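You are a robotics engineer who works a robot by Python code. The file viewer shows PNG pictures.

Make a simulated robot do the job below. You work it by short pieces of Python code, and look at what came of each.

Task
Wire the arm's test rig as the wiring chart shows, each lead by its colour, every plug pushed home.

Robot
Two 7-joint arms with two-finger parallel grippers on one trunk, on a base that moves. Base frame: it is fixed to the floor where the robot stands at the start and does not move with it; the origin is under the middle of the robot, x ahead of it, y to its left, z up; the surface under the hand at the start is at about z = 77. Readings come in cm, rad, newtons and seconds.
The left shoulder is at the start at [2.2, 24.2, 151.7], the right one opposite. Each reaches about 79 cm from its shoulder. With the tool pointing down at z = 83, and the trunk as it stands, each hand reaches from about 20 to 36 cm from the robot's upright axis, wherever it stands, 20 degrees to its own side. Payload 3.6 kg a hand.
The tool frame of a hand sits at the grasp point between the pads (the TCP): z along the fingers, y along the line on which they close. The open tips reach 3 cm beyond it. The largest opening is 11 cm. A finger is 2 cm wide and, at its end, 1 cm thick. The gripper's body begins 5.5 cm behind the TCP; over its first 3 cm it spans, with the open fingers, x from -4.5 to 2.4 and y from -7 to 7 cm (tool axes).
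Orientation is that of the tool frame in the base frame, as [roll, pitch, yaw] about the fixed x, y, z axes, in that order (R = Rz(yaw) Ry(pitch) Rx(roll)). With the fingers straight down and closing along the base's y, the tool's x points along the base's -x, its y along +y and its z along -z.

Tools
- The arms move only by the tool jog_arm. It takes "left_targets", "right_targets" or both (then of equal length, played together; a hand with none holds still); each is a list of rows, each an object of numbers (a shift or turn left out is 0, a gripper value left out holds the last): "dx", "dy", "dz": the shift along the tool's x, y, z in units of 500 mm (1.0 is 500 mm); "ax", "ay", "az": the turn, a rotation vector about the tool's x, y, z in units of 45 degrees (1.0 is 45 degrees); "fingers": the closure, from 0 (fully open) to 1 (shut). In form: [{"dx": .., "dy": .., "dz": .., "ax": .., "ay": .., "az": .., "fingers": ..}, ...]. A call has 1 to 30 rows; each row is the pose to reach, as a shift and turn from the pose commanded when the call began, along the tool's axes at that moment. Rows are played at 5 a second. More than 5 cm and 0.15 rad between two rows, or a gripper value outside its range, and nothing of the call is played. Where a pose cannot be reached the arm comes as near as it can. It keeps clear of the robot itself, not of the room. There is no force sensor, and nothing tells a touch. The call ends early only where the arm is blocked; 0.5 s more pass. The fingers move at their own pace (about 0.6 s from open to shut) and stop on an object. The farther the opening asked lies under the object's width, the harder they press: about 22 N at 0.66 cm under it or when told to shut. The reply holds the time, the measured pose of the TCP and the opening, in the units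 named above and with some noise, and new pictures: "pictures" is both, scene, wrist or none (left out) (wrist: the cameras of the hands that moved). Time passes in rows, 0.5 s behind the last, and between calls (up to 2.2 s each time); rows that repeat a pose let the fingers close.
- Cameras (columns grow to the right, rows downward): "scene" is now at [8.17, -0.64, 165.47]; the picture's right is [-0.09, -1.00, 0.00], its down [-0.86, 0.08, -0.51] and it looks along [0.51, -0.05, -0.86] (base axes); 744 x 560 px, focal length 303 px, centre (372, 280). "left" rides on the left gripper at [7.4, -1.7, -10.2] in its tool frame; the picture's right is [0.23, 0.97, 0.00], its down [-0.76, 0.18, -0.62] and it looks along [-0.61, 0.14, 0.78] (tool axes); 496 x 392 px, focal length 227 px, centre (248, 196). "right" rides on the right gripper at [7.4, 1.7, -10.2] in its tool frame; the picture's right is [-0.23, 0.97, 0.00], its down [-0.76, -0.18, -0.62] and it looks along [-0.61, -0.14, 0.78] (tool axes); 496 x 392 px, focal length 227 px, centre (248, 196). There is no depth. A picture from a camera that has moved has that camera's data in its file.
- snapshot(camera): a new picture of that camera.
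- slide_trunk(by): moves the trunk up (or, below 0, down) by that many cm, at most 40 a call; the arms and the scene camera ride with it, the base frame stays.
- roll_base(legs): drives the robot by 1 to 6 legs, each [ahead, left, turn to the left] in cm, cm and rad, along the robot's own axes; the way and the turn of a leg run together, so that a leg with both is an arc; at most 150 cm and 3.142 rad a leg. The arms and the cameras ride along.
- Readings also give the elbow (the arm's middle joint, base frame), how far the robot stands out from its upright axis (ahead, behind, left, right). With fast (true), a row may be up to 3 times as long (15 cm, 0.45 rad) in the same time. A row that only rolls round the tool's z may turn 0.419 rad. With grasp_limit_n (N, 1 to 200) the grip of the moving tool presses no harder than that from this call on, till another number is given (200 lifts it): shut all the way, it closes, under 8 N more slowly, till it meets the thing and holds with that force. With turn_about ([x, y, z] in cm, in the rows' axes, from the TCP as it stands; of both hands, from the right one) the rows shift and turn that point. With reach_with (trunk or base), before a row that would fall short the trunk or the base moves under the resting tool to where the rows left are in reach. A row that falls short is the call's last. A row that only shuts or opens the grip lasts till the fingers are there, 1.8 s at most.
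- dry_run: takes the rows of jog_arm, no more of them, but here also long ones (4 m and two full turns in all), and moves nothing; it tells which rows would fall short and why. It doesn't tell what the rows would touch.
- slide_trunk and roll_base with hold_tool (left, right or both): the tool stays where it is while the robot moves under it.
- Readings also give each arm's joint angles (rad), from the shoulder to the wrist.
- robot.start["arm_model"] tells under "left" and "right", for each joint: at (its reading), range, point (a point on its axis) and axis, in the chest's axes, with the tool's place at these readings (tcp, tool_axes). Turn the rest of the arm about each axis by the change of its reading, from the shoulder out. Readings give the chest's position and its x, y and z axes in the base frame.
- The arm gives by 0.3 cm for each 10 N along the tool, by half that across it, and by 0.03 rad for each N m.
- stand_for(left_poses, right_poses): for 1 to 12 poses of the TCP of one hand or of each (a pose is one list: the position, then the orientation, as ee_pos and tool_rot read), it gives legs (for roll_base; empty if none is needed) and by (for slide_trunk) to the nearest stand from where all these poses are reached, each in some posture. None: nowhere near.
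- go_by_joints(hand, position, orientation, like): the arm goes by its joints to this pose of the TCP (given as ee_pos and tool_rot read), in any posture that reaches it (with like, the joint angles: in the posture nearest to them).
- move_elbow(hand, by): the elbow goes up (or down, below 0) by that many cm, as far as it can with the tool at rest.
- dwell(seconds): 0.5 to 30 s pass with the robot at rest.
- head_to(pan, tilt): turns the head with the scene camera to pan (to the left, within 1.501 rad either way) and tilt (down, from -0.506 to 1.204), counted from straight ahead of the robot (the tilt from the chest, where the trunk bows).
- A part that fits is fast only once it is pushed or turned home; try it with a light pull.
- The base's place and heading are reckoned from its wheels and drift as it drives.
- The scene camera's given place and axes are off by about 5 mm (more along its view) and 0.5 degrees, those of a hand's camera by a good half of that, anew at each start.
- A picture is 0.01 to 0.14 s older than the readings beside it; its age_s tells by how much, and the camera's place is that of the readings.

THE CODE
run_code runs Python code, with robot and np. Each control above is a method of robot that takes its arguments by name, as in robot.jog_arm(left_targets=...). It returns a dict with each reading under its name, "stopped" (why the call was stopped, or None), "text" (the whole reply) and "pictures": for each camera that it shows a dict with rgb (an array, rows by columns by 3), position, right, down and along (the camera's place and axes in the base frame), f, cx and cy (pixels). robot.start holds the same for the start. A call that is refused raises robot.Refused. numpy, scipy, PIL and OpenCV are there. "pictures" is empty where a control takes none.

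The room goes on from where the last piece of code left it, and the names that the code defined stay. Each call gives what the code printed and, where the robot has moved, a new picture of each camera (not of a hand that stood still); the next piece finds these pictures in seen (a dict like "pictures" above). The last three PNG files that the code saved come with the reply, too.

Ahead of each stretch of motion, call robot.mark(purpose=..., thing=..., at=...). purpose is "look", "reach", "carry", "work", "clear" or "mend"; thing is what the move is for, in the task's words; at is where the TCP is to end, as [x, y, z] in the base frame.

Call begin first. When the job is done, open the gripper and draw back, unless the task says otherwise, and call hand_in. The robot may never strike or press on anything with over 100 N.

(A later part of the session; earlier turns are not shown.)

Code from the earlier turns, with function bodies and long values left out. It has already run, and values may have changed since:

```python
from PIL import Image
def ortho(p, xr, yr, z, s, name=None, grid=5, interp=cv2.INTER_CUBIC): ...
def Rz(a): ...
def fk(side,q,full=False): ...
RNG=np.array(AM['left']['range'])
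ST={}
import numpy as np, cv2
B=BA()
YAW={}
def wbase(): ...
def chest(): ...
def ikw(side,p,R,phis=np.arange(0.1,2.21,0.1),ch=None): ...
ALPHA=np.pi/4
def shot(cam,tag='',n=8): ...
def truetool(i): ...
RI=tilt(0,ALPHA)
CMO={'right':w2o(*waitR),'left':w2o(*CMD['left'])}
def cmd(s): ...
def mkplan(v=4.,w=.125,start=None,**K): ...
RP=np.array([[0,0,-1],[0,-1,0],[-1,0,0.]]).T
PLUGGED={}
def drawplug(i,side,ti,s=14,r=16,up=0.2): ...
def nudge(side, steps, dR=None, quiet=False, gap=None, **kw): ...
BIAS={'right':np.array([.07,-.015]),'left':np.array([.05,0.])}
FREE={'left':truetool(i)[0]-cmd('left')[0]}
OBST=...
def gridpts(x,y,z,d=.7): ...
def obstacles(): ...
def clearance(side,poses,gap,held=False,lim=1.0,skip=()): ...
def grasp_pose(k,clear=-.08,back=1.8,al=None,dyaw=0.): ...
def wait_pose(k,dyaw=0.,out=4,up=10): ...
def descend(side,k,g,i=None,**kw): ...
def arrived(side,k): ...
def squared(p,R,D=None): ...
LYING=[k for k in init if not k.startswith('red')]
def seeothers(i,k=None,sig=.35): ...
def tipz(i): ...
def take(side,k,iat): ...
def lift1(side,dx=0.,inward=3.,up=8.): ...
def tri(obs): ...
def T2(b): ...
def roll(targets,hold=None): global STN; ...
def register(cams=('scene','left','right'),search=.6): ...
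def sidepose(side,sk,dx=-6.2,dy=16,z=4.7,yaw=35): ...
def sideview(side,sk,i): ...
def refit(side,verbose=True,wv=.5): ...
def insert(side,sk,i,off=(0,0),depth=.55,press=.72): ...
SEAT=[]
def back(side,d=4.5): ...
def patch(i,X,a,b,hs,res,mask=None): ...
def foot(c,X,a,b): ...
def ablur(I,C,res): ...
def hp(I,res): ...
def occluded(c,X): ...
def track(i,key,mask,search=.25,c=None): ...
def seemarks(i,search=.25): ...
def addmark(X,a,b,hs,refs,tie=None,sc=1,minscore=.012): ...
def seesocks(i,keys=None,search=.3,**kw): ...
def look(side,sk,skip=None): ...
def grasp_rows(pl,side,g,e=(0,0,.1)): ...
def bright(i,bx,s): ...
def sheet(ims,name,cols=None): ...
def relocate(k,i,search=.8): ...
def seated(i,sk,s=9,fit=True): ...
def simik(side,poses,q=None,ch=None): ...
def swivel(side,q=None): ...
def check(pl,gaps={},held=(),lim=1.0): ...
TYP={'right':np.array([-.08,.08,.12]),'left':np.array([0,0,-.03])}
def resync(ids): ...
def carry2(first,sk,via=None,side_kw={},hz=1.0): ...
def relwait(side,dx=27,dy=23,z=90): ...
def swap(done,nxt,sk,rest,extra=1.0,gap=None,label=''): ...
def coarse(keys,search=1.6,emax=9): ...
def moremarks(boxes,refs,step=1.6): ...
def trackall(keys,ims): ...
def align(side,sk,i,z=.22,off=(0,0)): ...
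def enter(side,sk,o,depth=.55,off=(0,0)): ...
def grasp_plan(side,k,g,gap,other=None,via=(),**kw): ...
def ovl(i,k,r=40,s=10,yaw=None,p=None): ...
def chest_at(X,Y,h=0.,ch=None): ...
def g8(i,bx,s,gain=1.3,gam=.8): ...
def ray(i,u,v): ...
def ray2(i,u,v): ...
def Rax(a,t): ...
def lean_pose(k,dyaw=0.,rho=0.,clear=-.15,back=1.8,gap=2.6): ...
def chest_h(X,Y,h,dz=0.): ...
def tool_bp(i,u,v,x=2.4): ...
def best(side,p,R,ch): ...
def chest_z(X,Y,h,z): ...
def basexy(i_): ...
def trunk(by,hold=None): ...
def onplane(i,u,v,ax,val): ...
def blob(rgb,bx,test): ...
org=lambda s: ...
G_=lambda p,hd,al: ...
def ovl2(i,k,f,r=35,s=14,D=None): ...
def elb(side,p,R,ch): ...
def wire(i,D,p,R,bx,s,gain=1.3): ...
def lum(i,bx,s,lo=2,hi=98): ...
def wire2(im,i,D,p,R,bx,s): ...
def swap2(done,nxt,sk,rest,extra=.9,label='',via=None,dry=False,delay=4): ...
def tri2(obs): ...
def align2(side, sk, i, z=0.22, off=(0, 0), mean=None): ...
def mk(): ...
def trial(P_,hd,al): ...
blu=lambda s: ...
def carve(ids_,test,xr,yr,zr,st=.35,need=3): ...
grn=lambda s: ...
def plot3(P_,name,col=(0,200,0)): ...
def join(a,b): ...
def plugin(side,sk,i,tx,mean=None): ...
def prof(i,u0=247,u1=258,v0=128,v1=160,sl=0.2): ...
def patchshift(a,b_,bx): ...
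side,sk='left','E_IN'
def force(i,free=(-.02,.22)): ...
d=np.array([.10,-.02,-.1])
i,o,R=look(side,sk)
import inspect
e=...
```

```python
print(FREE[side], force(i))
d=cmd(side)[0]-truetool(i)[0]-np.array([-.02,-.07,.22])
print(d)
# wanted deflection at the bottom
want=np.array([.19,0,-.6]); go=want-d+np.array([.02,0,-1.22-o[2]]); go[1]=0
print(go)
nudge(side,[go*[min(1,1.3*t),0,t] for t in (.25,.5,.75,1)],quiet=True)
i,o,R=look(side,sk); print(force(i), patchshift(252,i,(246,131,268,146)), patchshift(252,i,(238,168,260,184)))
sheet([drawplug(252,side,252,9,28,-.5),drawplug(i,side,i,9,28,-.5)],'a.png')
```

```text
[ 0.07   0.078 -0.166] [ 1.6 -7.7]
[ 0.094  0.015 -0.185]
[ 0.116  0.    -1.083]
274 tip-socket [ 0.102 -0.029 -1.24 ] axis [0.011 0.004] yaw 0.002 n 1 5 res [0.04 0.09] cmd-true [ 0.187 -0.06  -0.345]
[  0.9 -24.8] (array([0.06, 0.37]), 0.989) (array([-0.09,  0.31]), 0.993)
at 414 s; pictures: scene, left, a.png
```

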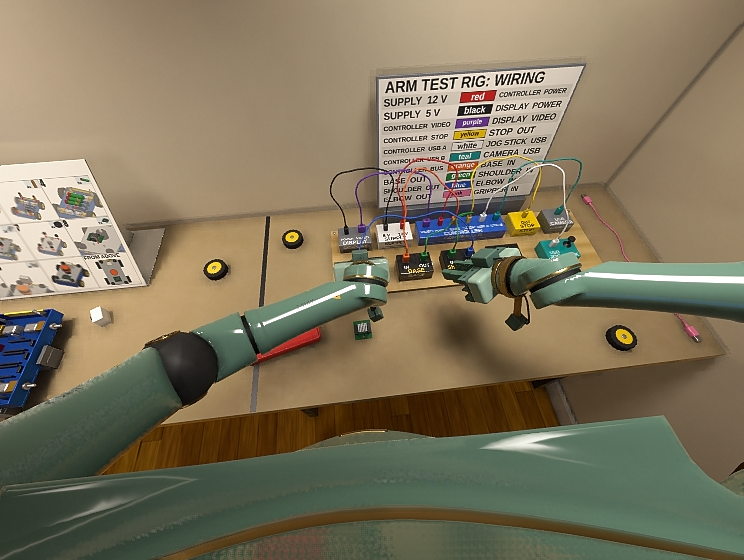

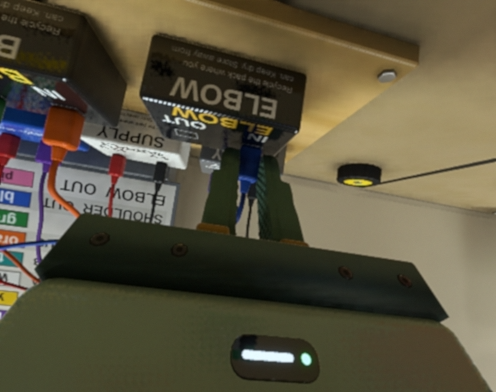

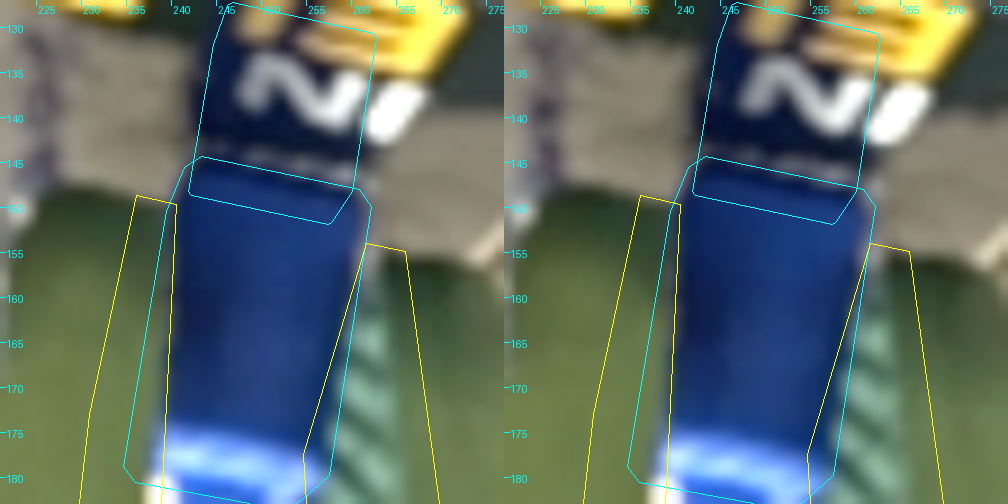

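```python
d=cmd(side)[0]-truetool(i)[0]-np.array([-.02,-.07,.22]); d[1]=0
n0=-d+[0,0,.02]
print(n0)
nudge(side,[n0*.4,n0*.75,n0,n0+[-.02,0,.06],n0+[-.04,0,.12]],quiet=True)
i,o,R=look(side,sk); print(force(i), patchshift(274,i,(246,131,268,146)), patchshift(274,i,(238,168,260,184)))
sheet([drawplug(274,side,274,9,28,-.5),drawplug(i,side,i,9,28,-.5)],'a.png')
```

```text
[-0.207  0.     0.585]
275 tip-socket [ 0.044 -0.024 -1.221] axis [0.003 0.003] yaw 0.003 n 1 7 res [0.13 0.17] cmd-true [-0.043 -0.069  0.323]
[0.6 4.8] (array([-0.07, -0.19]), 0.995) (array([ 0.04, -0.01]), 0.999)
at 415 s; pictures: scene, a.png
```

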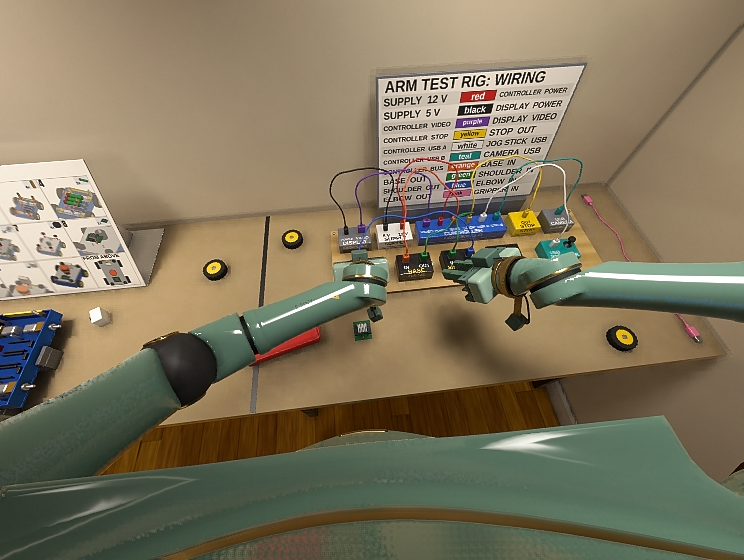

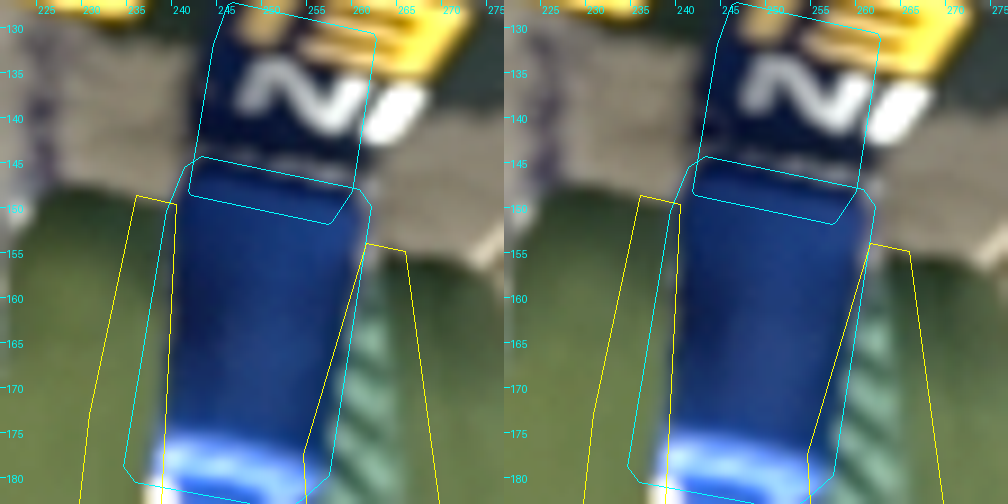

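```python
nudge(side,[[-.02,0,.06]],quiet=True)
i,o,R=look(side,sk); print(force(i), patchshift(274,i,(246,131,268,146)), patchshift(274,i,(238,168,260,184)))
```

```text
276 tip-socket [ 0.06  -0.026 -1.226] axis [0.002 0.003] yaw 0.003 n 1 7 res [0.08 0.12] cmd-true [-0.084 -0.064  0.387]
[-0.4  7.3] (array([-0.  , -0.28]), 0.992) (array([ 0.04, -0.04]), 0.998)
at 415 s; pictures: scene
```

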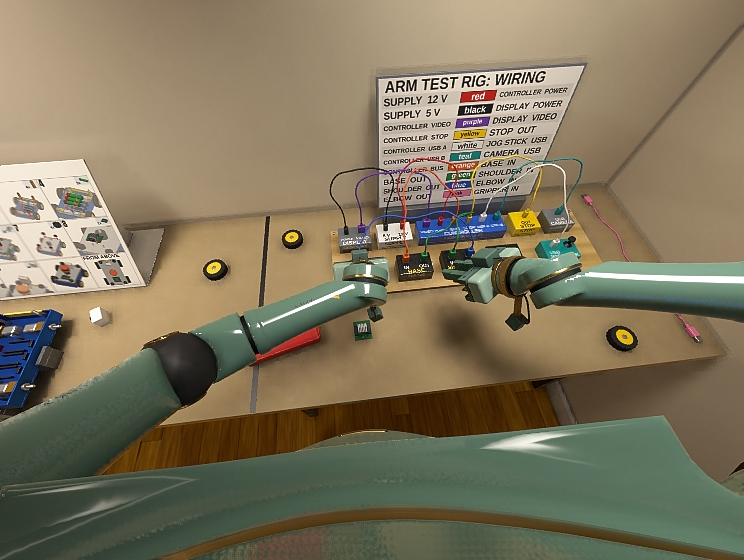

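```python
PLUGGED['E_IN']='blue'; SEAT.append((side,sk,o.copy()))
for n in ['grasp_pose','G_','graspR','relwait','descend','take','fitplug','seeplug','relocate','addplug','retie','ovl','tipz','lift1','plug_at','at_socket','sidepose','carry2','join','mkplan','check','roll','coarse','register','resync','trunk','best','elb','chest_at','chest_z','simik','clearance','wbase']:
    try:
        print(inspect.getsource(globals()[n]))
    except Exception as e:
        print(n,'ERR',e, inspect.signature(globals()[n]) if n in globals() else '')
```

```text
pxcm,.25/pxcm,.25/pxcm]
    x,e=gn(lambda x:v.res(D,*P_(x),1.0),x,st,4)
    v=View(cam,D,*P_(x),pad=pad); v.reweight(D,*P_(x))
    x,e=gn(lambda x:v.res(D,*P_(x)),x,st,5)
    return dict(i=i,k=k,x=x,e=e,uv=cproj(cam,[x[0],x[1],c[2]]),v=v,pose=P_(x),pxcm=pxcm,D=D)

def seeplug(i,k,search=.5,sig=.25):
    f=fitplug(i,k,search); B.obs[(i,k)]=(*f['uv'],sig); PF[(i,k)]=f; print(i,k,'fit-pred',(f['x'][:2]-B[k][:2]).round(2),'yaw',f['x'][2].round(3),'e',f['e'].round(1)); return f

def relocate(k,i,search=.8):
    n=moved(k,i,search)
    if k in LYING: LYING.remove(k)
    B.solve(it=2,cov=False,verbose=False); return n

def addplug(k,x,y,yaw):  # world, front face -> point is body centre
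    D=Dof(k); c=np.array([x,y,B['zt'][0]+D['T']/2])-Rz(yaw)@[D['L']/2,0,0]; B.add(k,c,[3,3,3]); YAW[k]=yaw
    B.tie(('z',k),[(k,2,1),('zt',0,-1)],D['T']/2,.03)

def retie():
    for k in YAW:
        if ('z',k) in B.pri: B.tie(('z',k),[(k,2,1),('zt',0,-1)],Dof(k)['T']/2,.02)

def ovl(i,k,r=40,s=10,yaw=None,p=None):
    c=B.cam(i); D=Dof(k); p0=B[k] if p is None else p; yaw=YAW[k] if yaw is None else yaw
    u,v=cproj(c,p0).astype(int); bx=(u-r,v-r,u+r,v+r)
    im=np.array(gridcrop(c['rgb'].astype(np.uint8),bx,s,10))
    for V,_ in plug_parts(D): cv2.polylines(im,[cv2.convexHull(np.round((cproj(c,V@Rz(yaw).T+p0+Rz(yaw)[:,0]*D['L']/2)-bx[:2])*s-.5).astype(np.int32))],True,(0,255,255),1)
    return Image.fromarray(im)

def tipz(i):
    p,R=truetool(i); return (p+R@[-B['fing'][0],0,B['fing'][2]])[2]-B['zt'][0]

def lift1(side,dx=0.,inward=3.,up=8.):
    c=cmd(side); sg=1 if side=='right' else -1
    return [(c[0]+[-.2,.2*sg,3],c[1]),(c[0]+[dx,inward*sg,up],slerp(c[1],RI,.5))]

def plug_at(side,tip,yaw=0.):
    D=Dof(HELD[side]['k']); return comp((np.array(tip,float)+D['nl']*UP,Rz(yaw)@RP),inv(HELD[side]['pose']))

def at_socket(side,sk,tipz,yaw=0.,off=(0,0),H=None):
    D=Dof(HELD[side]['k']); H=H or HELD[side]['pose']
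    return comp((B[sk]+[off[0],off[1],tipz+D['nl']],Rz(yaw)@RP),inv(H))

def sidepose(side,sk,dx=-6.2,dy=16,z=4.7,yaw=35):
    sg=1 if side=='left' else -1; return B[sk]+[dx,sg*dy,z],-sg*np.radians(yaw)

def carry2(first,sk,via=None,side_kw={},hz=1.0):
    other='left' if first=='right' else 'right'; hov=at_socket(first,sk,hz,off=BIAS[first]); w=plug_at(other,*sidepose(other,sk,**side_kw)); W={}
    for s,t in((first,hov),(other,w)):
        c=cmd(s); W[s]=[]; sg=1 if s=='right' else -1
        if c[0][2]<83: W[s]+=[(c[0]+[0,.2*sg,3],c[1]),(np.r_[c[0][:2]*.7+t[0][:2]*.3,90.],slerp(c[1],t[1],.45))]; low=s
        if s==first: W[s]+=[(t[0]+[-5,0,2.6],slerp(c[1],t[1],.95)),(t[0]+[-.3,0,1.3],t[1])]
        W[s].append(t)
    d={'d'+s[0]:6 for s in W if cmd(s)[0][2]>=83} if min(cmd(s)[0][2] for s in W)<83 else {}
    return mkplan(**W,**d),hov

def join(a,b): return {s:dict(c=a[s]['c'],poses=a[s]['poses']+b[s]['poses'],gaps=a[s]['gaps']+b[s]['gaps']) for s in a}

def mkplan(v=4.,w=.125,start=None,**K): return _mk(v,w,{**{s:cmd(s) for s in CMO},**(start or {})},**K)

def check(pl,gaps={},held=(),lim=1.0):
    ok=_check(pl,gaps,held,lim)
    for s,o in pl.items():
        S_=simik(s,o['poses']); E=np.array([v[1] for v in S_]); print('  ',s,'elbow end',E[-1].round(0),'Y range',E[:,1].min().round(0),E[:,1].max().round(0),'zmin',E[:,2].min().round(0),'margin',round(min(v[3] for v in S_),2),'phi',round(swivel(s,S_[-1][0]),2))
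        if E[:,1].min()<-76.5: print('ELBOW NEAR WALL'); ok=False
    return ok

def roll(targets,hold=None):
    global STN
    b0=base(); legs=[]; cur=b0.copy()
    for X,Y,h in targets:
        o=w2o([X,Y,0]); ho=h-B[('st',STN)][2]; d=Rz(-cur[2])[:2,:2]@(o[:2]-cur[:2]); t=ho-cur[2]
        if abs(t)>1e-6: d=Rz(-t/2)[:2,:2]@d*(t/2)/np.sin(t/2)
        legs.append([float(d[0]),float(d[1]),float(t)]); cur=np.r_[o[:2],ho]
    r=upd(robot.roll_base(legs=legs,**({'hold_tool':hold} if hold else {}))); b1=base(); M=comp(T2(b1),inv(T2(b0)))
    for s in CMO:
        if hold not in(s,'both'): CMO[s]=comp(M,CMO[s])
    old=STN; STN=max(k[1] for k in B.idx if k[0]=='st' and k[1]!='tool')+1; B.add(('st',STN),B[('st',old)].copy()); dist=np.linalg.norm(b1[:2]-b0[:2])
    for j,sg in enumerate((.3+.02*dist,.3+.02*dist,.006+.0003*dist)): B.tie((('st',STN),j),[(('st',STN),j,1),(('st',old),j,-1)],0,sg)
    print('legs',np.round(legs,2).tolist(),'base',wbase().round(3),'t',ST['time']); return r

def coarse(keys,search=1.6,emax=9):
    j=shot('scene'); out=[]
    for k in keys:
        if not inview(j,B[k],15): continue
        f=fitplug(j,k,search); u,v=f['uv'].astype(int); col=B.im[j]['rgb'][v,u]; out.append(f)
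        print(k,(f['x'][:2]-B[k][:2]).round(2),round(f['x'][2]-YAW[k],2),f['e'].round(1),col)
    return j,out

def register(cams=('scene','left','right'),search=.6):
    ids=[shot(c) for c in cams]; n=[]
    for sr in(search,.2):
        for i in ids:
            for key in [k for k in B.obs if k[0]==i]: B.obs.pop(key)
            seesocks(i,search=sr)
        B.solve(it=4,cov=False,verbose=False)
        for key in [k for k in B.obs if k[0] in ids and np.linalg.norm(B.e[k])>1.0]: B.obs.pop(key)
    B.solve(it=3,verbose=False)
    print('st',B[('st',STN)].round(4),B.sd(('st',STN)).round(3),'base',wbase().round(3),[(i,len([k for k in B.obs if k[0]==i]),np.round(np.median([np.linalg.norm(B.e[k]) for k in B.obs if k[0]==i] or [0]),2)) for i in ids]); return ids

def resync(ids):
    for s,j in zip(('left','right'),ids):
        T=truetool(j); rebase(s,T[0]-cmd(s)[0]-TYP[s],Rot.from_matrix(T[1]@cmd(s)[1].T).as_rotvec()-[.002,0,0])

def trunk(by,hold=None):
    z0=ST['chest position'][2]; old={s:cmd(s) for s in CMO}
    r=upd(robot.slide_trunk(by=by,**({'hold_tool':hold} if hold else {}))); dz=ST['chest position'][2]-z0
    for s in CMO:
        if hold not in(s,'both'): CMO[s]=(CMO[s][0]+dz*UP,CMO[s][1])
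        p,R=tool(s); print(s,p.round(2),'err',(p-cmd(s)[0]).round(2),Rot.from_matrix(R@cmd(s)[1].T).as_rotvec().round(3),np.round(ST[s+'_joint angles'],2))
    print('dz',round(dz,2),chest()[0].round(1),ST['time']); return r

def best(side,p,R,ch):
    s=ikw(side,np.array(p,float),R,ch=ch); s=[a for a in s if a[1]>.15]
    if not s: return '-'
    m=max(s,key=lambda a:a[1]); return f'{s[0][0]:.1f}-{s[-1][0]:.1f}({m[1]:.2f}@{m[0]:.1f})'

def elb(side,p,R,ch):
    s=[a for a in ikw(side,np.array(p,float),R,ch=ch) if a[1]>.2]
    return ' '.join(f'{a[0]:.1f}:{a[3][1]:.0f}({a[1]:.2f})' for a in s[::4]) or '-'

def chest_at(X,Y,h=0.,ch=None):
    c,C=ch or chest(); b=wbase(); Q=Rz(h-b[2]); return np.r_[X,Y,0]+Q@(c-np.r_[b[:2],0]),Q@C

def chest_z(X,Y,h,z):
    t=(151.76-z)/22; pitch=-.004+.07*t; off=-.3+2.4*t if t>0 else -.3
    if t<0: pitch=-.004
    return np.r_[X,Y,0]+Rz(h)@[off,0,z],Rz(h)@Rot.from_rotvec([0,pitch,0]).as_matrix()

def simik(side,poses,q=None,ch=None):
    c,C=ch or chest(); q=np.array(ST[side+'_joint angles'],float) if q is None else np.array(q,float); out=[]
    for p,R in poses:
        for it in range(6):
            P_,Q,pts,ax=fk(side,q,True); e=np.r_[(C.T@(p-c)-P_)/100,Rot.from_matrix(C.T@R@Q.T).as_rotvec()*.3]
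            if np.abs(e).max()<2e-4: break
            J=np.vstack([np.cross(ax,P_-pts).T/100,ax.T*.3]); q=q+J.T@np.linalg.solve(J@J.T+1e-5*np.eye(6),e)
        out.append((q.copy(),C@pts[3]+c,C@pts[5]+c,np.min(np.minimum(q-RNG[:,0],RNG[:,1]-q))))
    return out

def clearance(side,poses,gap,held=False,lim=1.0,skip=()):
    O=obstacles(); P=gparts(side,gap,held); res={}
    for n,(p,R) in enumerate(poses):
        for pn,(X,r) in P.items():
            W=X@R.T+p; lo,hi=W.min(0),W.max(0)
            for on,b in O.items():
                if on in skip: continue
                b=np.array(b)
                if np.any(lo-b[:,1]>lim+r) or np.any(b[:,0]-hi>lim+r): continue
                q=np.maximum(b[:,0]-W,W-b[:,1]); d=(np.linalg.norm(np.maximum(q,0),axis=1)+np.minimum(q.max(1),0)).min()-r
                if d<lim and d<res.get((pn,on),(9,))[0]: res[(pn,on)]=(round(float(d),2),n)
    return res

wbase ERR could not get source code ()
at 415 s; pictures: none, as the robot has not moved
```

```python
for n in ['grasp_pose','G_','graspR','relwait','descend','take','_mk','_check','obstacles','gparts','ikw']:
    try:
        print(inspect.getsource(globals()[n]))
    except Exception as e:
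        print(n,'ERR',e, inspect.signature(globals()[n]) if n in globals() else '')
print(OBST); print(LYING); print({k:(B[k].round(2),round(YAW[k],2)) for k in LYING})
print(RI.round(3),RP.round(3),TYP,BIAS)
for s in CMO: print(s,cmd(s)[0].round(2),cmd(s)[1].round(2),np.round(ST[s+'_joint angles'],2))
```

```text
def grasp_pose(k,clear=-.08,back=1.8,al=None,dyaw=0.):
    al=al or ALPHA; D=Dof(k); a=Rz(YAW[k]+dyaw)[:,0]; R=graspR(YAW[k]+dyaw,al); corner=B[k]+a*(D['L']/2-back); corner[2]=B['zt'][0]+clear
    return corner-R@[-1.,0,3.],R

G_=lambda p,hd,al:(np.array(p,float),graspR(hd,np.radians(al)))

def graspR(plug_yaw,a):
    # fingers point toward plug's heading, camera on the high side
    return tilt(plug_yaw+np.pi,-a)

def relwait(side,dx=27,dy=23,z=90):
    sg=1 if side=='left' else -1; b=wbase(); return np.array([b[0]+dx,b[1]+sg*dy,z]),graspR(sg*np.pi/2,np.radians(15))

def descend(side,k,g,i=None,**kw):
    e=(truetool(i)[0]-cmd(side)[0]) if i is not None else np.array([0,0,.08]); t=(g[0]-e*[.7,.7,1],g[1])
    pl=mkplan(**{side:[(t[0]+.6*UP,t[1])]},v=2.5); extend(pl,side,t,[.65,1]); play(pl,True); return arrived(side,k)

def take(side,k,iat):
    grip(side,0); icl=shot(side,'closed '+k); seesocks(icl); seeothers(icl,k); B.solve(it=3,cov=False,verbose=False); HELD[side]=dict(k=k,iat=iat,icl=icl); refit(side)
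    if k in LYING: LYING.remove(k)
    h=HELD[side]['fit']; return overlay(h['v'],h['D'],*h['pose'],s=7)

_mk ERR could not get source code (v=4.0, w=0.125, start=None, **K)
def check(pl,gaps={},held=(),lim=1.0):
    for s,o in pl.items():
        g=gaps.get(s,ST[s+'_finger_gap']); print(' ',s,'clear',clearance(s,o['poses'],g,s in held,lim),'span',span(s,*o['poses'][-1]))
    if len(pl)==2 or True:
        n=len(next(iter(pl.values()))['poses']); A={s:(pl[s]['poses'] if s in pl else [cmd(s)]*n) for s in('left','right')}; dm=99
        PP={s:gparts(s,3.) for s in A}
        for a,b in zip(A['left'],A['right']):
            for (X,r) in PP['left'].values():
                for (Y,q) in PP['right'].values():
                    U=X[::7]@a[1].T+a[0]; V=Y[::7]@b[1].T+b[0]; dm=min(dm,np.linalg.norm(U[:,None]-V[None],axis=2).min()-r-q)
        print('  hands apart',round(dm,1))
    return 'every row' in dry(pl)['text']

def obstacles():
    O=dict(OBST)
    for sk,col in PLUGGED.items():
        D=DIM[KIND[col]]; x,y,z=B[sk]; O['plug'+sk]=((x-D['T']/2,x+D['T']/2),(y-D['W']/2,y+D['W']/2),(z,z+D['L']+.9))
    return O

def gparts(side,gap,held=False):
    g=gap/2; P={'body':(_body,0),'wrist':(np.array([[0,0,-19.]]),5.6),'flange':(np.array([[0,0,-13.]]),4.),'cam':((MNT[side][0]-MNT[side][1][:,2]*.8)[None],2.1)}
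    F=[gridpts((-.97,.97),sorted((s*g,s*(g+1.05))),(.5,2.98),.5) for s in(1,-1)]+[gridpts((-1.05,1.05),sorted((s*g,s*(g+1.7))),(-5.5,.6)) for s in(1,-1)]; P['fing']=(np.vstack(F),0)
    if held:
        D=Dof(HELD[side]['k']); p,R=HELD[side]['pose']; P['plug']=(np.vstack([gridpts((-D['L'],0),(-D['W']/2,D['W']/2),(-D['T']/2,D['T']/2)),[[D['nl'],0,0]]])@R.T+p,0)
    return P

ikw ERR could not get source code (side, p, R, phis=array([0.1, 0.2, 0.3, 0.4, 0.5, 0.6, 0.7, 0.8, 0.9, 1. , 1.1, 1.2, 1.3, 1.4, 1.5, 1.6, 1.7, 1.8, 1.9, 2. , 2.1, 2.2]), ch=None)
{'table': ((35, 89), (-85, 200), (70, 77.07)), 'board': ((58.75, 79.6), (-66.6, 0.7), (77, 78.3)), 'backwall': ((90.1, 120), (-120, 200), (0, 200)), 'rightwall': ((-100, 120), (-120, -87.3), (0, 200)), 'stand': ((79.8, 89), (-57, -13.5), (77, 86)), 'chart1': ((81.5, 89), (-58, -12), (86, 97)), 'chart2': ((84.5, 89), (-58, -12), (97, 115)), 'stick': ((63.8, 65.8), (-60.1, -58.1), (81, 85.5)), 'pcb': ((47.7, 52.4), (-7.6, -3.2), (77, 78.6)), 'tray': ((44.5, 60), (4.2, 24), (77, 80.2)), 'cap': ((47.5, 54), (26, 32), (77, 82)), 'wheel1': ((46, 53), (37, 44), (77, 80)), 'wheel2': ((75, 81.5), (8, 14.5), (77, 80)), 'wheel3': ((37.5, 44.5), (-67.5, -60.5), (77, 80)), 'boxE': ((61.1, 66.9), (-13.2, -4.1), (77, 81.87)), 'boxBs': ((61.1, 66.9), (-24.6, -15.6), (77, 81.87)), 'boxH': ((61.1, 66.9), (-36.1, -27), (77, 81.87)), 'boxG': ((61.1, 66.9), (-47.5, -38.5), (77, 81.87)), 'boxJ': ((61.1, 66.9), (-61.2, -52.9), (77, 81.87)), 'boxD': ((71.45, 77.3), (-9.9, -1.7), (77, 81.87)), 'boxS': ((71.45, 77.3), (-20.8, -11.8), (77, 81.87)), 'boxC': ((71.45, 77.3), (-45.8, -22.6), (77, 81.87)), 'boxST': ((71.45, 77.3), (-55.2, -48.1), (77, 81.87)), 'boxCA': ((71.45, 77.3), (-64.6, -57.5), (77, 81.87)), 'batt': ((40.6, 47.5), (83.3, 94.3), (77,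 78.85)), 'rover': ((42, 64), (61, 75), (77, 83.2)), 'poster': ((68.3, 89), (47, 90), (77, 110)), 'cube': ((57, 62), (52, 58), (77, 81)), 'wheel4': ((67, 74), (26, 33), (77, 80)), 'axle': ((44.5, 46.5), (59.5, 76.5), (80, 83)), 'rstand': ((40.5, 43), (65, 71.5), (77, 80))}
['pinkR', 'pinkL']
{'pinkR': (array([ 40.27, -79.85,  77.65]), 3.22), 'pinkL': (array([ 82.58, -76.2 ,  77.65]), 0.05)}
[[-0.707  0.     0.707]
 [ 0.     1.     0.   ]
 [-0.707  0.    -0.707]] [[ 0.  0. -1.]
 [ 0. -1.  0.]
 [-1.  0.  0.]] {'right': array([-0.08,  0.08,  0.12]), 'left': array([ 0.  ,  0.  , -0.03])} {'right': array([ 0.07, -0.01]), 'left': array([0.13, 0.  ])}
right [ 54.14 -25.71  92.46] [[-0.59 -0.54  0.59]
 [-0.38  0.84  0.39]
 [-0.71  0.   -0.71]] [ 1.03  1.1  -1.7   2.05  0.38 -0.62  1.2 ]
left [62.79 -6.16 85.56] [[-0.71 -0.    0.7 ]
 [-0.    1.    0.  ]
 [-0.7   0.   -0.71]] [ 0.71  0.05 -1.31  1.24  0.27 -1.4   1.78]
at 415 s; pictures: none, as the robot has not moved
```

```python
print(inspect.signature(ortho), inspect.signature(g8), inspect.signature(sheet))
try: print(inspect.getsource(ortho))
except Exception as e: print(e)
j=shot('scene')
im=B.cam(j)['rgb'].astype(np.uint8)
Image.fromarray(im[150:400,480:744]).resize((1056,1000),Image.BICUBIC).save('a.png')
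print([ (k,B.im[k].get('tag') if isinstance(B.im[k],dict) else None) for k in range(len(B.im))][-40:] if isinstance(B.im,list) else list(B.im)[-10:])
```

```text
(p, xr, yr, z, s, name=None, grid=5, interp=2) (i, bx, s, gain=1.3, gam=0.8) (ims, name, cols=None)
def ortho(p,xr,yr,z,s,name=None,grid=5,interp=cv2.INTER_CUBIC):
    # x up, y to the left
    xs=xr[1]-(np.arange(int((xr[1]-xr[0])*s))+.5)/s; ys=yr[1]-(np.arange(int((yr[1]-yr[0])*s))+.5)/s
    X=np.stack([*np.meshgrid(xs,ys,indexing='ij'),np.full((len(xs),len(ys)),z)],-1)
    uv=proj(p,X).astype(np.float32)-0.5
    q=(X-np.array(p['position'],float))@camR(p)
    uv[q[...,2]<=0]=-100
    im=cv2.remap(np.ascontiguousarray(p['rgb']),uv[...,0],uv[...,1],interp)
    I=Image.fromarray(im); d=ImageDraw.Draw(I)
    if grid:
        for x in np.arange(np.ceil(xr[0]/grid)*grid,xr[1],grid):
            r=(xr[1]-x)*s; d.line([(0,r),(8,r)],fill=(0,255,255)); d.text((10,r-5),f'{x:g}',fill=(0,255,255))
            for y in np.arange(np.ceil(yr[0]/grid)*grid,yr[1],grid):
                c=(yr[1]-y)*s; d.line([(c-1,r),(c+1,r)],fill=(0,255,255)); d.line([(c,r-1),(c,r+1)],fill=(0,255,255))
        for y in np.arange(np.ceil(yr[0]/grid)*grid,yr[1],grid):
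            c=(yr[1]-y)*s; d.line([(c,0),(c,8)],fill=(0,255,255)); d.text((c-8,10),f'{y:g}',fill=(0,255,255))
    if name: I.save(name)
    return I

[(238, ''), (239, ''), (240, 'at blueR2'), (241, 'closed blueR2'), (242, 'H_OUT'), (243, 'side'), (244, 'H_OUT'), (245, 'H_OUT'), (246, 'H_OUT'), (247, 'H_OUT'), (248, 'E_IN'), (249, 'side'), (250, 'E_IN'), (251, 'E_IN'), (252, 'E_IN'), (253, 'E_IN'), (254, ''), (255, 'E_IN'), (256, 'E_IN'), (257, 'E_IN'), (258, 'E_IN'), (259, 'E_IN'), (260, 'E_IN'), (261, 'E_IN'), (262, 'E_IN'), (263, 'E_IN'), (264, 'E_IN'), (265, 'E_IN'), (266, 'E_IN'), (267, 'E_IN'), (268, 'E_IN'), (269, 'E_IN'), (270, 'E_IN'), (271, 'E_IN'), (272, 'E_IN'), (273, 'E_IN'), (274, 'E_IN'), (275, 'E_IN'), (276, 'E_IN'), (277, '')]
at 415 s; pictures: a.png
```

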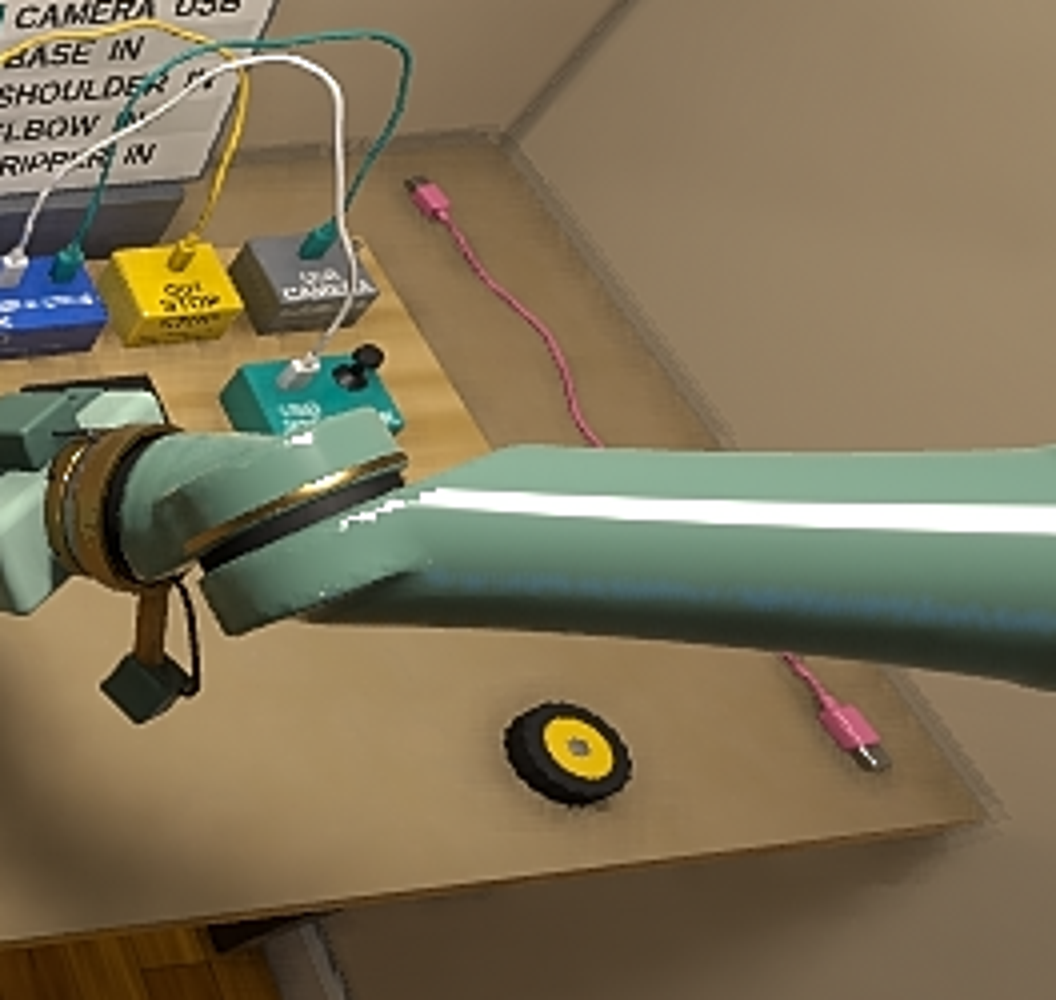

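```python
print(RNG.round(2), ALPHA)
g=grasp_pose('pinkL',clear=-.17,back=1.78); print(g[0].round(2),g[1].round(2))
for X,Y,h in [(17,-35,.3),(18,-35,0),(18,-40,0),(18,-40,.2),(18,-45,.2),(18,-45,.4),(18,-50,.4),(18,-35,-.2),(18,-30,0)]:
    for z in (129.8,122):
        ch=chest_z(X,Y,h,z); print((X,Y,h,z),elb('right',g[0],g[1],ch),'|',elb('right',g[0]+[-2,0,7],g[1],ch))
print(chest(), chest_z(*wbase(),129.8))
```

```text
[[-1.15  2.97]
 [-0.4   2.57]
 [-2.57  2.57]
 [ 0.03  2.51]
 [-2.86  2.86]
 [-2.86  2.86]
 [-3.    3.  ]] 0.7853981633974483
[ 80.53 -76.3   79.67] [[ 0.71  0.05  0.71]
 [ 0.03 -1.    0.03]
 [ 0.71  0.   -0.71]]
(17, -35, 0.3, 129.8) 0.1:-66(0.44) 0.5:-69(0.25) 1.9:-76(0.80) | 1.2:-79(0.26) 1.6:-82(0.68) 2.0:-82(1.11)
(17, -35, 0.3, 122) 1.2:-79(0.25) 1.6:-81(0.63) 2.0:-81(1.00) | 0.9:-79(0.24) 1.3:-83(0.48) 1.7:-84(0.84) 2.1:-83(0.26)
(18, -35, 0, 129.8) - | 1.3:-79(0.26) 1.7:-80(0.59) 2.1:-79(0.53)
(18, -35, 0, 122) 1.3:-78(0.23) 1.7:-79(0.51) 2.1:-79(0.51) | 0.9:-79(0.25) 1.3:-83(0.47) 1.7:-84(0.76) 2.1:-83(0.36)
(18, -40, 0, 129.8) 0.1:-71(0.35) 1.9:-76(0.22) | 0.8:-79(0.20) 1.2:-82(0.50) 1.6:-84(0.87) 2.0:-84(0.61)
(18, -40, 0, 122) 0.9:-80(0.26) 1.3:-83(0.55) 1.7:-84(0.93) 2.1:-83(0.46) | 0.6:-79(0.26) 1.0:-84(0.50) 1.4:-87(0.77) 1.8:-88(0.79) 2.2:-85(0.21)
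(18, -40, 0.2, 129.8) 0.1:-69(0.22) 1.4:-80(0.59) 1.8:-81(0.90) 2.2:-80(0.58) | 0.8:-80(0.24) 1.2:-84(0.58) 1.6:-86(1.02) 2.0:-86(0.76)
(18, -40, 0.2, 122) 0.8:-80(0.25) 1.2:-84(0.57) 1.6:-86(0.99) 2.0:-85(0.71) | 0.5:-77(0.21) 0.9:-83(0.46) 1.3:-88(0.75) 1.7:-89(0.89) 2.1:-88(0.26)
(18, -45, 0.2, 129.8) 0.7:-79(0.20) 1.1:-83(0.60) 1.5:-84(0.99) 1.9:-84(0.89) | 0.5:-79(0.21) 0.9:-85(0.54) 1.3:-89(0.92) 1.7:-90(1.09) 2.1:-88(0.49)
(18, -45, 0.2, 122) 0.5:-79(0.22) 0.9:-85(0.54) 1.3:-88(0.90) 1.7:-89(1.12) 2.1:-88(0.46) | 0.3:-77(0.22) 0.7:-84(0.50) 1.1:-90(0.80) 1.5:-92(0.83) 1.9:-92(0.65)
(18, -45, 0.4, 129.8) 0.8:-80(0.28) 1.2:-84(0.75) 1.6:-86(1.19) 2.0:-86(1.08) | 0.6:-80(0.25) 1.0:-86(0.61) 1.4:-89(0.93) 1.8:-90(0.93) 2.2:-88(0.49)
(18, -45, 0.4, 122) 0.6:-80(0.26) 1.0:-86(0.60) 1.4:-89(0.96) 1.8:-90(0.96) 2.2:-88(0.40) | 0.4:-78(0.25) 0.8:-85(0.53) 1.2:-90(0.69) 1.6:-93(0.69) 2.0:-92(0.56)
(18, -50, 0.4, 129.8) 0.5:-80(0.24) 0.9:-85(0.66) 1.3:-88(1.13) 1.7:-89(1.24) 2.1:-88(0.74) | 0.4:-80(0.27) 0.8:-87(0.63) 1.2:-92(0.89) 1.6:-94(0.89) 2.0:-92(0.82)
(18, -50, 0.4, 122) 0.4:-80(0.28) 0.8:-87(0.63) 1.2:-91(0.91) 1.6:-93(0.91) 2.0:-92(0.75) | 0.2:-77(0.25) 0.6:-86(0.56) 1.0:-92(0.64) 1.4:-96(0.64) 1.8:-96(0.64)
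(18, -35, -0.2, 129.8) - | 0.1:-68(0.27)
(18, -35, -0.2, 122) 0.1:-68(0.28) 2.2:-73(0.23) | 1.1:-79(0.22) 1.5:-80(0.39) 1.9:-80(0.59)
(18, -30, 0, 129.8) - | 0.1:-65(0.30)
(18, -30, 0, 122) 0.1:-65(0.29) | 1.4:-79(0.23) 1.8:-79(0.43) 2.2:-78(0.26)
(array([ 14.673,  -3.308, 129.79 ]), array([[ 0.997,  0.027,  0.067],
       [-0.027,  1.   , -0.002],
       [-0.067,  0.   ,  0.998]])) (array([ 14.054,  -3.031, 129.8  ]), array([[ 0.997,  0.026,  0.066],
       [-0.026,  1.   , -0.002],
       [-0.066,  0.   ,  0.998]]))
at 415 s; pictures: none, as the robot has not moved
```

```python
print([(k,B[k].round(1),round(YAW[k],2)) for k in YAW if k[:4] in('blue','oran')])
print(np.round(np.linalg.norm(np.diff(fk('right',np.zeros(7),True)[2],axis=0),axis=1),1))
def show(side,p,R,ch,phis=np.arange(-.4,2.9,.3)):
    for a in ikw(side,np.array(p,float),R,phis=phis,ch=ch):
        if a[1]>.05: print('   phi %.1f m %.2f'%(a[0],a[1]),np.round(a[2],2),a[3].round(0))
for X,Y,h in [(17,-35,.3),(18,-35,.6),(18,-33,.8)]:
    ch=chest_z(X,Y,h,129.8); print((X,Y,h)); show('right',g[0],g[1],ch); print(); show('right',g[0]+[-6,0,10],g[1],ch)
```

```text
[('blueL', array([83.5, 42.8, 77.6]), 1.51), ('blueR', array([83.6,  0.3, 77.6]), -1.59), ('orangeL', array([86.3, 35.4, 77.6]), np.float64(1.59)), ('orangeR', array([86.5, -7.2, 77.7]), -1.51), ('orangeL2', array([86.3, 36.2, 77.7]), 1.07), ('orangeR2', array([ 43.3, -15.1,  77.7]), np.float64(-1.58)), ('blueL2', array([83.5, 42.9, 77.7]), np.float64(1.5)), ('blueR2', array([ 45. , -15.8,  77.7]), np.float64(-1.49))]
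[ 6.8  9.4 22.   9.7 19.6  5.5]
(17, -35, 0.3)
   phi -0.4 m 0.64 [ 0.52  0.24  1.    0.84  0.65 -0.88  2.32] [ 45. -62. 104.]
   phi -0.1 m 0.53 [ 0.43  0.31  0.75  0.84  0.78 -0.81  2.47] [ 43. -64. 103.]
   phi 0.2 m 0.39 [ 0.36  0.41  0.5   0.84  0.89 -0.72  2.61] [ 42. -67. 104.]
   phi 0.5 m 0.25 [ 0.31  0.52  0.25  0.84  1.   -0.62  2.75] [ 42. -69. 104.]
   phi 0.8 m 0.12 [ 0.29  0.63 -0.02  0.84  1.09 -0.5   2.89] [ 42. -72. 106.]
   phi 1.7 m 0.30 [ 0.54  0.93 -1.03  0.84  1.03 -0.11 -2.7 ] [ 45. -76. 112.]
   phi 2.0 m 0.80 [ 0.73  0.97 -1.46  0.84 -0.58 -0.06 -0.83] [ 47. -76. 114.]
   phi 2.3 m 0.66 [ 0.93  0.95 -1.91  0.84 -1.07 -0.18 -0.01] [ 49. -75. 116.]
   phi 2.6 m 0.25 [ 1.1   0.89 -2.32  0.84 -1.02 -0.32  0.29] [ 51. -74. 117.]

   phi -0.4 m 0.34 [ 0.41  0.04  1.07  1.55  0.73 -1.45  2.66] [ 40. -57. 101.]
   phi -0.1 m 0.16 [ 0.24  0.15  0.86  1.55  0.81 -1.35  2.84] [ 37. -61. 100.]
   phi 0.8 m 0.09 [-0.11  0.65  0.32  1.55  0.93 -0.92 -2.91] [ 32. -76. 105.]
   phi 1.1 m 0.30 [-0.18  0.85  0.14  1.55  0.89 -0.75 -2.71] [ 33. -80. 109.]
   phi 1.4 m 0.56 [-0.19  1.05 -0.07  1.55  0.79 -0.59 -2.44] [ 35. -83. 114.]
   phi 1.7 m 0.95 [-0.07  1.25 -0.4   1.55  0.58 -0.46 -2.05] [ 38. -84. 118.]
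   phi 2.0 m 0.96 [ 0.52  1.39 -1.21  1.55  0.21 -0.38 -1.47] [ 41. -84. 123.]
   phi 2.3 m 0.15 [ 1.53  1.34 -2.42  1.55 -0.2  -0.41 -0.81] [ 45. -83. 127.]
(18, -35, 0.6)
   phi -0.4 m 0.66 [ 0.33  0.26  1.46  1.09  0.79 -1.11  2.27] [ 48. -57. 101.]
   phi -0.1 m 0.59 [ 0.18  0.29  1.24  1.09  0.9  -1.    2.41] [ 45. -60. 101.]
   phi 0.2 m 0.46 [ 0.03  0.36  1.03  1.09  1.   -0.88  2.54] [ 43. -63. 101.]
   phi 0.5 m 0.33 [-0.09  0.45  0.82  1.09  1.09 -0.74  2.67] [ 42. -67. 102.]
   phi 0.8 m 0.20 [-0.21  0.56  0.61  1.09  1.15 -0.59  2.8 ] [ 41. -70. 104.]
   phi 1.1 m 0.05 [-0.29  0.69  0.4   1.09  1.19 -0.42  2.95] [ 42. -73. 107.]
   phi 1.7 m 0.49 [-0.37  0.98 -0.07  1.09  0.73 -0.11 -2.51] [ 46. -77. 113.]
   phi 2.0 m 0.85 [-0.3   1.12 -0.39  1.09 -0.83 -0.13 -0.68] [ 48. -77. 115.]
   phi 2.3 m 1.05 [-0.07  1.25 -0.86  1.09 -1.03 -0.29 -0.14] [ 52. -76. 117.]
   phi 2.6 m 0.98 [ 0.41  1.3  -1.58  1.09 -0.96 -0.45  0.14] [ 55. -75. 119.]

   phi -0.4 m 0.42 [ 0.32  0.1   1.55  1.68  0.9  -1.63  2.59] [ 45. -53. 100.]
   phi -0.1 m 0.26 [ 0.11  0.12  1.36  1.68  0.99 -1.5   2.74] [ 40. -57.  99.]
   phi 0.2 m 0.12 [-0.1   0.19  1.18  1.68  1.04 -1.33  2.88] [ 37. -62. 100.]
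   phi 1.1 m 0.07 [-0.65  0.56  0.74  1.68  1.03 -0.74 -2.94] [ 33. -76. 109.]
   phi 1.4 m 0.32 [-0.83  0.73  0.64  1.68  0.91 -0.55 -2.68] [ 34. -80. 114.]
   phi 1.4 m 0.06 [ 2.32  2.41 -2.5   1.68  0.91 -0.55 -2.68] [ 34. -80. 114.]
   phi 1.7 m 0.15 [-1.    0.91  0.56  1.68  0.62 -0.38 -2.25] [ 37. -82. 119.]
   phi 2.6 m 0.54 [ 0.88  1.71 -2.03  1.68 -0.64 -0.57 -0.22] [ 51. -80. 130.]
(18, -33, 0.8)
   phi -0.4 m 0.74 [ 0.21  0.39  1.83  1.    0.87 -1.2   2.16] [ 51. -55. 102.]
   phi -0.1 m 0.73 [ 0.06  0.37  1.61  1.    1.01 -1.09  2.27] [ 48. -57. 102.]
   phi 0.2 m 0.64 [-0.09  0.38  1.4   1.    1.15 -0.96  2.36] [ 46. -60. 102.]
   phi 0.5 m 0.56 [-0.23  0.42  1.19  1.    1.28 -0.82  2.44] [ 44. -63. 103.]
   phi 0.8 m 0.51 [-0.37  0.48  0.98  1.    1.41 -0.66  2.5 ] [ 43. -65. 105.]
   phi 1.1 m 0.48 [-0.49  0.57  0.78  1.    1.57 -0.49  2.52] [ 43. -68. 107.]
   phi 1.4 m 0.53 [-0.6   0.68  0.57  1.    1.79 -0.32  2.47] [ 44. -70. 110.]
   phi 1.7 m 0.47 [-0.68  0.8   0.36  1.    2.3  -0.16  2.14] [ 46. -72. 112.]
   phi 2.0 m 0.40 [-0.74  0.93  0.14  1.   -2.46 -0.13  0.85] [ 49. -73. 115.]
   phi 2.3 m 0.42 [-0.74  1.07 -0.13  1.   -1.71 -0.28  0.43] [ 51. -72. 117.]
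   phi 2.6 m 0.51 [-0.64  1.2  -0.48  1.   -1.38 -0.45  0.45] [ 54. -71. 119.]

   phi -0.4 m 0.50 [ 0.26  0.25  1.9   1.59  1.   -1.75  2.5 ] [ 49. -51. 100.]
   phi -0.1 m 0.37 [ 0.05  0.2   1.73  1.59  1.1  -1.6   2.63] [ 44. -54. 100.]
   phi 0.2 m 0.26 [-0.16  0.18  1.55  1.59  1.18 -1.41  2.74] [ 40. -58. 100.]
   phi 0.5 m 0.17 [-0.37  0.21  1.38  1.59  1.24 -1.21  2.83] [ 36. -62. 102.]
   phi 0.8 m 0.08 [-0.57  0.26  1.2   1.59  1.28 -0.99  2.92] [ 34. -66. 105.]
   phi 2.0 m 0.09 [ 1.84  2.38 -2.47  1.59  0.23 -0.11 -1.89] [ 40. -78. 123.]
at 415 s; pictures: none, as the robot has not moved
```

```python
print(B.im[240].keys()); print({k:v for k,v in ST.items() if k not in('pictures','text')})
for k,m in enumerate(B.im):
    if k>170 and (m.get('cam',m.get('name'))=='scene' or 'closed' in m.get('tag','')):
        c=B.cam(k); print(k,m.get('cam'),m.get('tag'),c['p'].round(1),round(np.arctan2(c['R'][1,2],c['R'][0,2]),2),m.get('st'))
```

```text
dict_keys(['p', 'R', 'f', 'cx', 'cy', 'rgb', 'sig', 'name', 'st', 'tag', 'rd', 'i', 'p0', 'R0'])
{'stopped': None, 'time': 415.3, 'left_ee_pos': [61.75, -16.47, 85.07], 'left_tool_rot': [3.137, 0.777, 2.975], 'left_finger_gap': 1.39, 'left_joint angles': [0.714, 0.051, -1.307, 1.244, 0.271, -1.405, 1.777], 'left_elbow': [40.07, 12.79, 105.26], 'right_ee_pos': [49.68, -34.25, 92.7], 'right_tool_rot': [3.134, 0.792, -2.739], 'right_finger_gap': 2.3, 'right_joint angles': [1.026, 1.101, -1.702, 2.054, 0.38, -0.616, 1.203], 'right_elbow': [19.73, -58.53, 119.66], 'trunk travel left (down, up)': [-41.1, 35.2], 'robot x, y, heading': [11.98, -4.87, -0.194], 'stands out': [53.6, 32.7, 30.3, 57.4], 'chest position': [14.6, -5.65, 129.79], 'chest axes': [[0.9788, -0.1935, -0.0671], [0.1939, 0.981, 0.0], [0.0659, -0.0131, 0.9977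]], 'head pan, tilt': [-0.091, 1.03], 'arm_model': {'left': {'at': [0.86656, 0.33057, -1.14249, 1.9354, 1.93016, -2.46493, 2.30872], 'range': [[-1.15192, 2.96706], [-0.40143, 2.56563], [-2.56563, 2.56563], [0.03491, 2.51327], [-2.86234, 2.86234], [-2.86234, 2.86234], [-3.00197, 3.00197]], 'point': [[1.95, 17.37, 0.02], [1.95, 24.18, 0.02], [8.7, 27.22, -5.71], [25.89, 31.79, -18.71], [30.25, 23.31, -17.15], [34.25, 5.3, -10.58], [34.27, 5.3, -16.08]], 'axis': [[0.0, -1.0, 0.0], [0.6472, 0.0, 0.7623], [-0.7211, -0.3245, 0.6122], [-0.486, -0.3929, -0.7807], [-0.2042, 0.9196, -0.3356], [-0.643, 0.5826, 0.4972], [-0.0044, 0.0003, 1.0]], 'slides': [False, False, False, False, False, False, False], 'tcp': [34.33, 5.29, -29.58], 'tool_axes': [[-1.0, -0.0002, -0.0044], [-0.0002, 1.0, -0.0003], [0.0044, -0.0003, -1.0]]}, 'right': {'at': [0.08796, -0.0295, 0.20839, 1.9813, 1.23098, -2.84785, 1.05331], 'range': [[-1.15192, 2.96706], [-0.40143, 2.56563], [-2.56563, 2.56563], [0.03491, 2.51327], [-2.86234, 2.86234], [-2.86234, 2.86234], [-3.00197, 3.00197]], 'point': [[1.95, -17.36, 0.03], [1.95, -24.16, 0.03], [2.78, -23.89, -9.29], [7.54, -23.85, -30.81], [16.83, -25.87, -29.04], [33.65, -29.81, -19.81], [33.67, -29.81, -25.31]], 'axis': [[0.0, -1.0, 0.0], [-0.9961, 0.0, -0.0881], [0.088, 0.0294, -0.9957], [-0.2036, -0.9779, -0.0469], [0.8589, -0.2014, 0.4708], [0.7545, -0.4283, -0.4973], [0.0038, 0.0, -1.0]], 'slides': [False, False, False, False, False, False, False], 'tcp': [33.72, -29.81, -38.81], 'tool_axes': [[-1.0, 0.0, -0.0038], [-0.0001, 1.0, 0.0], [0.0038, 0.0, -1.0]]}}, "left joints allow a turn about the tool's z of": [5.585, -1.571], "right joints allow a turn about the tool's z of": [3.142, -5.061]}
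172 None  [ 21.7  -4.1 165.8] -0.07 9
173 None  [ 21.7  -4.2 165.8] -0.07 9
175 None  [ 21.7  -4.2 165.9] -0.07 9
178 None  [ 24.5  -4.1 143.7] -0.07 9
181 None closed orangeR2 [ 42.2 -11.1  91.9] -0.71 9
182 None  [ 28.5 -35.2 143.7] -0.09 10
202 None closed greenR [ 48.  -66.2  91.9] -0.7 10
205 None closed greenL2 [ 47.2 -31.7  92.7] 0.65 10
208 None  [ 28.5 -35.1 143.7] -0.09 10
214 None  [ 28.5 -35.1 143.7] -0.09 10
215 None  [ 28.5 -35.1 143.8] -0.09 10
223 None  [ 25.9 -11.5 143.6] -0.9 11
226 None  [ 25.8 -11.5 143.7] -0.9 11
229 None closed blueL2 [81.2 39.  92.6] 0.6 11
230 None  [ 21.1  -4.5 165.7] -0.11 12
233 None  [ 21.1  -4.5 165.7] -0.11 12
234 None  [ 21.2  -4.5 165.8] -0.11 12
235 None  [ 21.2  -4.5 165.7] -0.11 12
238 None  [ 24.   -4.6 143.7] -0.11 12
241 None closed blueR2 [ 43.3 -11.9  91.9] -0.6 12
277 None  [ 24.1  -4.6 143.6] -0.11 12
at 415 s; pictures: none, as the robot has not moved
```

```python
def rel2w(pose,b): 
    Q=Rz(b[2]); return np.r_[b[0],b[1],0]+Q@pose[0],Q@pose[1]
def w2rel(pose,b):
    Q=Rz(-b[2]); return Q@(pose[0]-np.r_[b[0],b[1],0]),Q@pose[1]
def sim(side,start,wps,q,ch,every=4,gap=3.,held=False,pr=True):
    pl=mkplan(start={side:start},**{side:wps}); P=pl[side]['poses']; S_=simik(side,P,q,ch)
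    if pr:
        for n in list(range(0,len(P),every))+[len(P)-1]: print('  ',n,P[n][0].round(0),'q',S_[n][0].round(2),'elb',S_[n][1].round(0),'wr',S_[n][2].round(0),'m %.2f'%S_[n][3])
        print('   clear',clearance(side,P,gap,held,2.0),'elbYmin',round(min(v[1][1] for v in S_),1))
    return S_[-1][0]
b0=wbase(); b1=np.array([18,-31,.8]); ch1=chest_at(*b1)
TR=G_([17,-35,92],-1.0,20)
q=sim('right',cmd('right'),[rel2w(TR,b0)],None,None)
hov=(g[0]+[-2.5,0,5],g[1])
print('approach'); q1=sim('right',rel2w(TR,b1),[G_([58,-62,95],-.25,30),G_([68,-74,91],-.05,42),hov,g],q,ch1,2)
```

```text
0 [ 54. -26.  92.] q [ 1.05  1.1  -1.73  2.05  0.4  -0.62  1.16] elb [ 29. -54. 120.] wr [ 43. -33. 106.] m 0.46
   4 [ 47. -29.  92.] q [ 1.31  1.22 -2.03  2.2   0.72 -0.72  0.61] elb [ 27. -56. 124.] wr [ 39. -35. 109.] m 0.31
   8 [ 40. -33.  92.] q [ 1.44  1.3  -2.2   2.36  0.89 -1.02  0.22] elb [ 25. -57. 126.] wr [ 35. -35. 110.] m 0.15
   12 [ 33. -36.  92.] q [ 1.42  1.35 -2.34  2.51  0.86 -1.41  0.04] elb [ 23. -58. 126.] wr [ 30. -34. 111.] m 0.00
   16 [ 28. -38.  92.] q [ 1.32  1.33 -2.47  2.58  0.75 -1.71  0.01] elb [ 23. -58. 125.] wr [ 25. -33. 110.] m -0.07
   16 [ 28. -38.  92.] q [ 1.32  1.33 -2.47  2.58  0.75 -1.71  0.01] elb [ 23. -58. 125.] wr [ 25. -33. 110.] m -0.07
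   clear {} elbYmin -57.7
approach
   0 [ 55. -44.  92.] q [ 1.32  1.38 -2.48  2.59  0.71 -1.7  -0.01] elb [ 65. -61. 125.] wr [ 49. -43. 110.] m -0.07
   2 [ 56. -51.  93.] q [ 1.32  1.75 -2.55  2.59  0.44 -1.52 -0.3 ] elb [ 58. -69. 129.] wr [ 49. -49. 111.] m -0.08
   4 [ 57. -58.  94.] q [ 1.18  2.08 -2.46  2.52  0.17 -1.19 -0.55] elb [ 50. -74. 134.] wr [ 49. -56. 111.] m -0.01
   6 [ 61. -65.  94.] q [ 1.13  2.2  -2.43  2.33 -0.12 -0.88 -0.58] elb [ 47. -74. 136.] wr [ 50. -63. 110.] m 0.13
   8 [ 65. -70.  92.] q [ 1.26  2.24 -2.49  2.04 -0.44 -0.62 -0.52] elb [ 45. -75. 134.] wr [ 53. -69. 107.] m 0.08
   10 [ 71. -74.  89.] q [ 1.54  2.23 -2.58  1.71 -0.8  -0.37 -0.43] elb [ 44. -76. 129.] wr [ 58. -74. 103.] m -0.02
   12 [ 77. -76.  85.] q [ 2.05  2.35 -2.6   1.34 -1.36  0.04 -0.42] elb [ 43. -74. 119.] wr [ 63. -76.  99.] m -0.04
   14 [ 80. -76.  80.] q [ 2.53  2.49 -2.47  0.97 -1.48  0.4  -0.97] elb [ 44. -68. 110.] wr [ 67. -77.  94.] m 0.07
   15 [ 81. -76.  80.] q [ 2.58  2.49 -2.47  0.92 -1.46  0.42 -1.05] elb [ 45. -67. 109.] wr [ 67. -77.  93.] m 0.07
   clear {('fing', 'table'): (-0.19, 15)} elbYmin -75.5
at 415 s; pictures: none, as the robot has not moved
```

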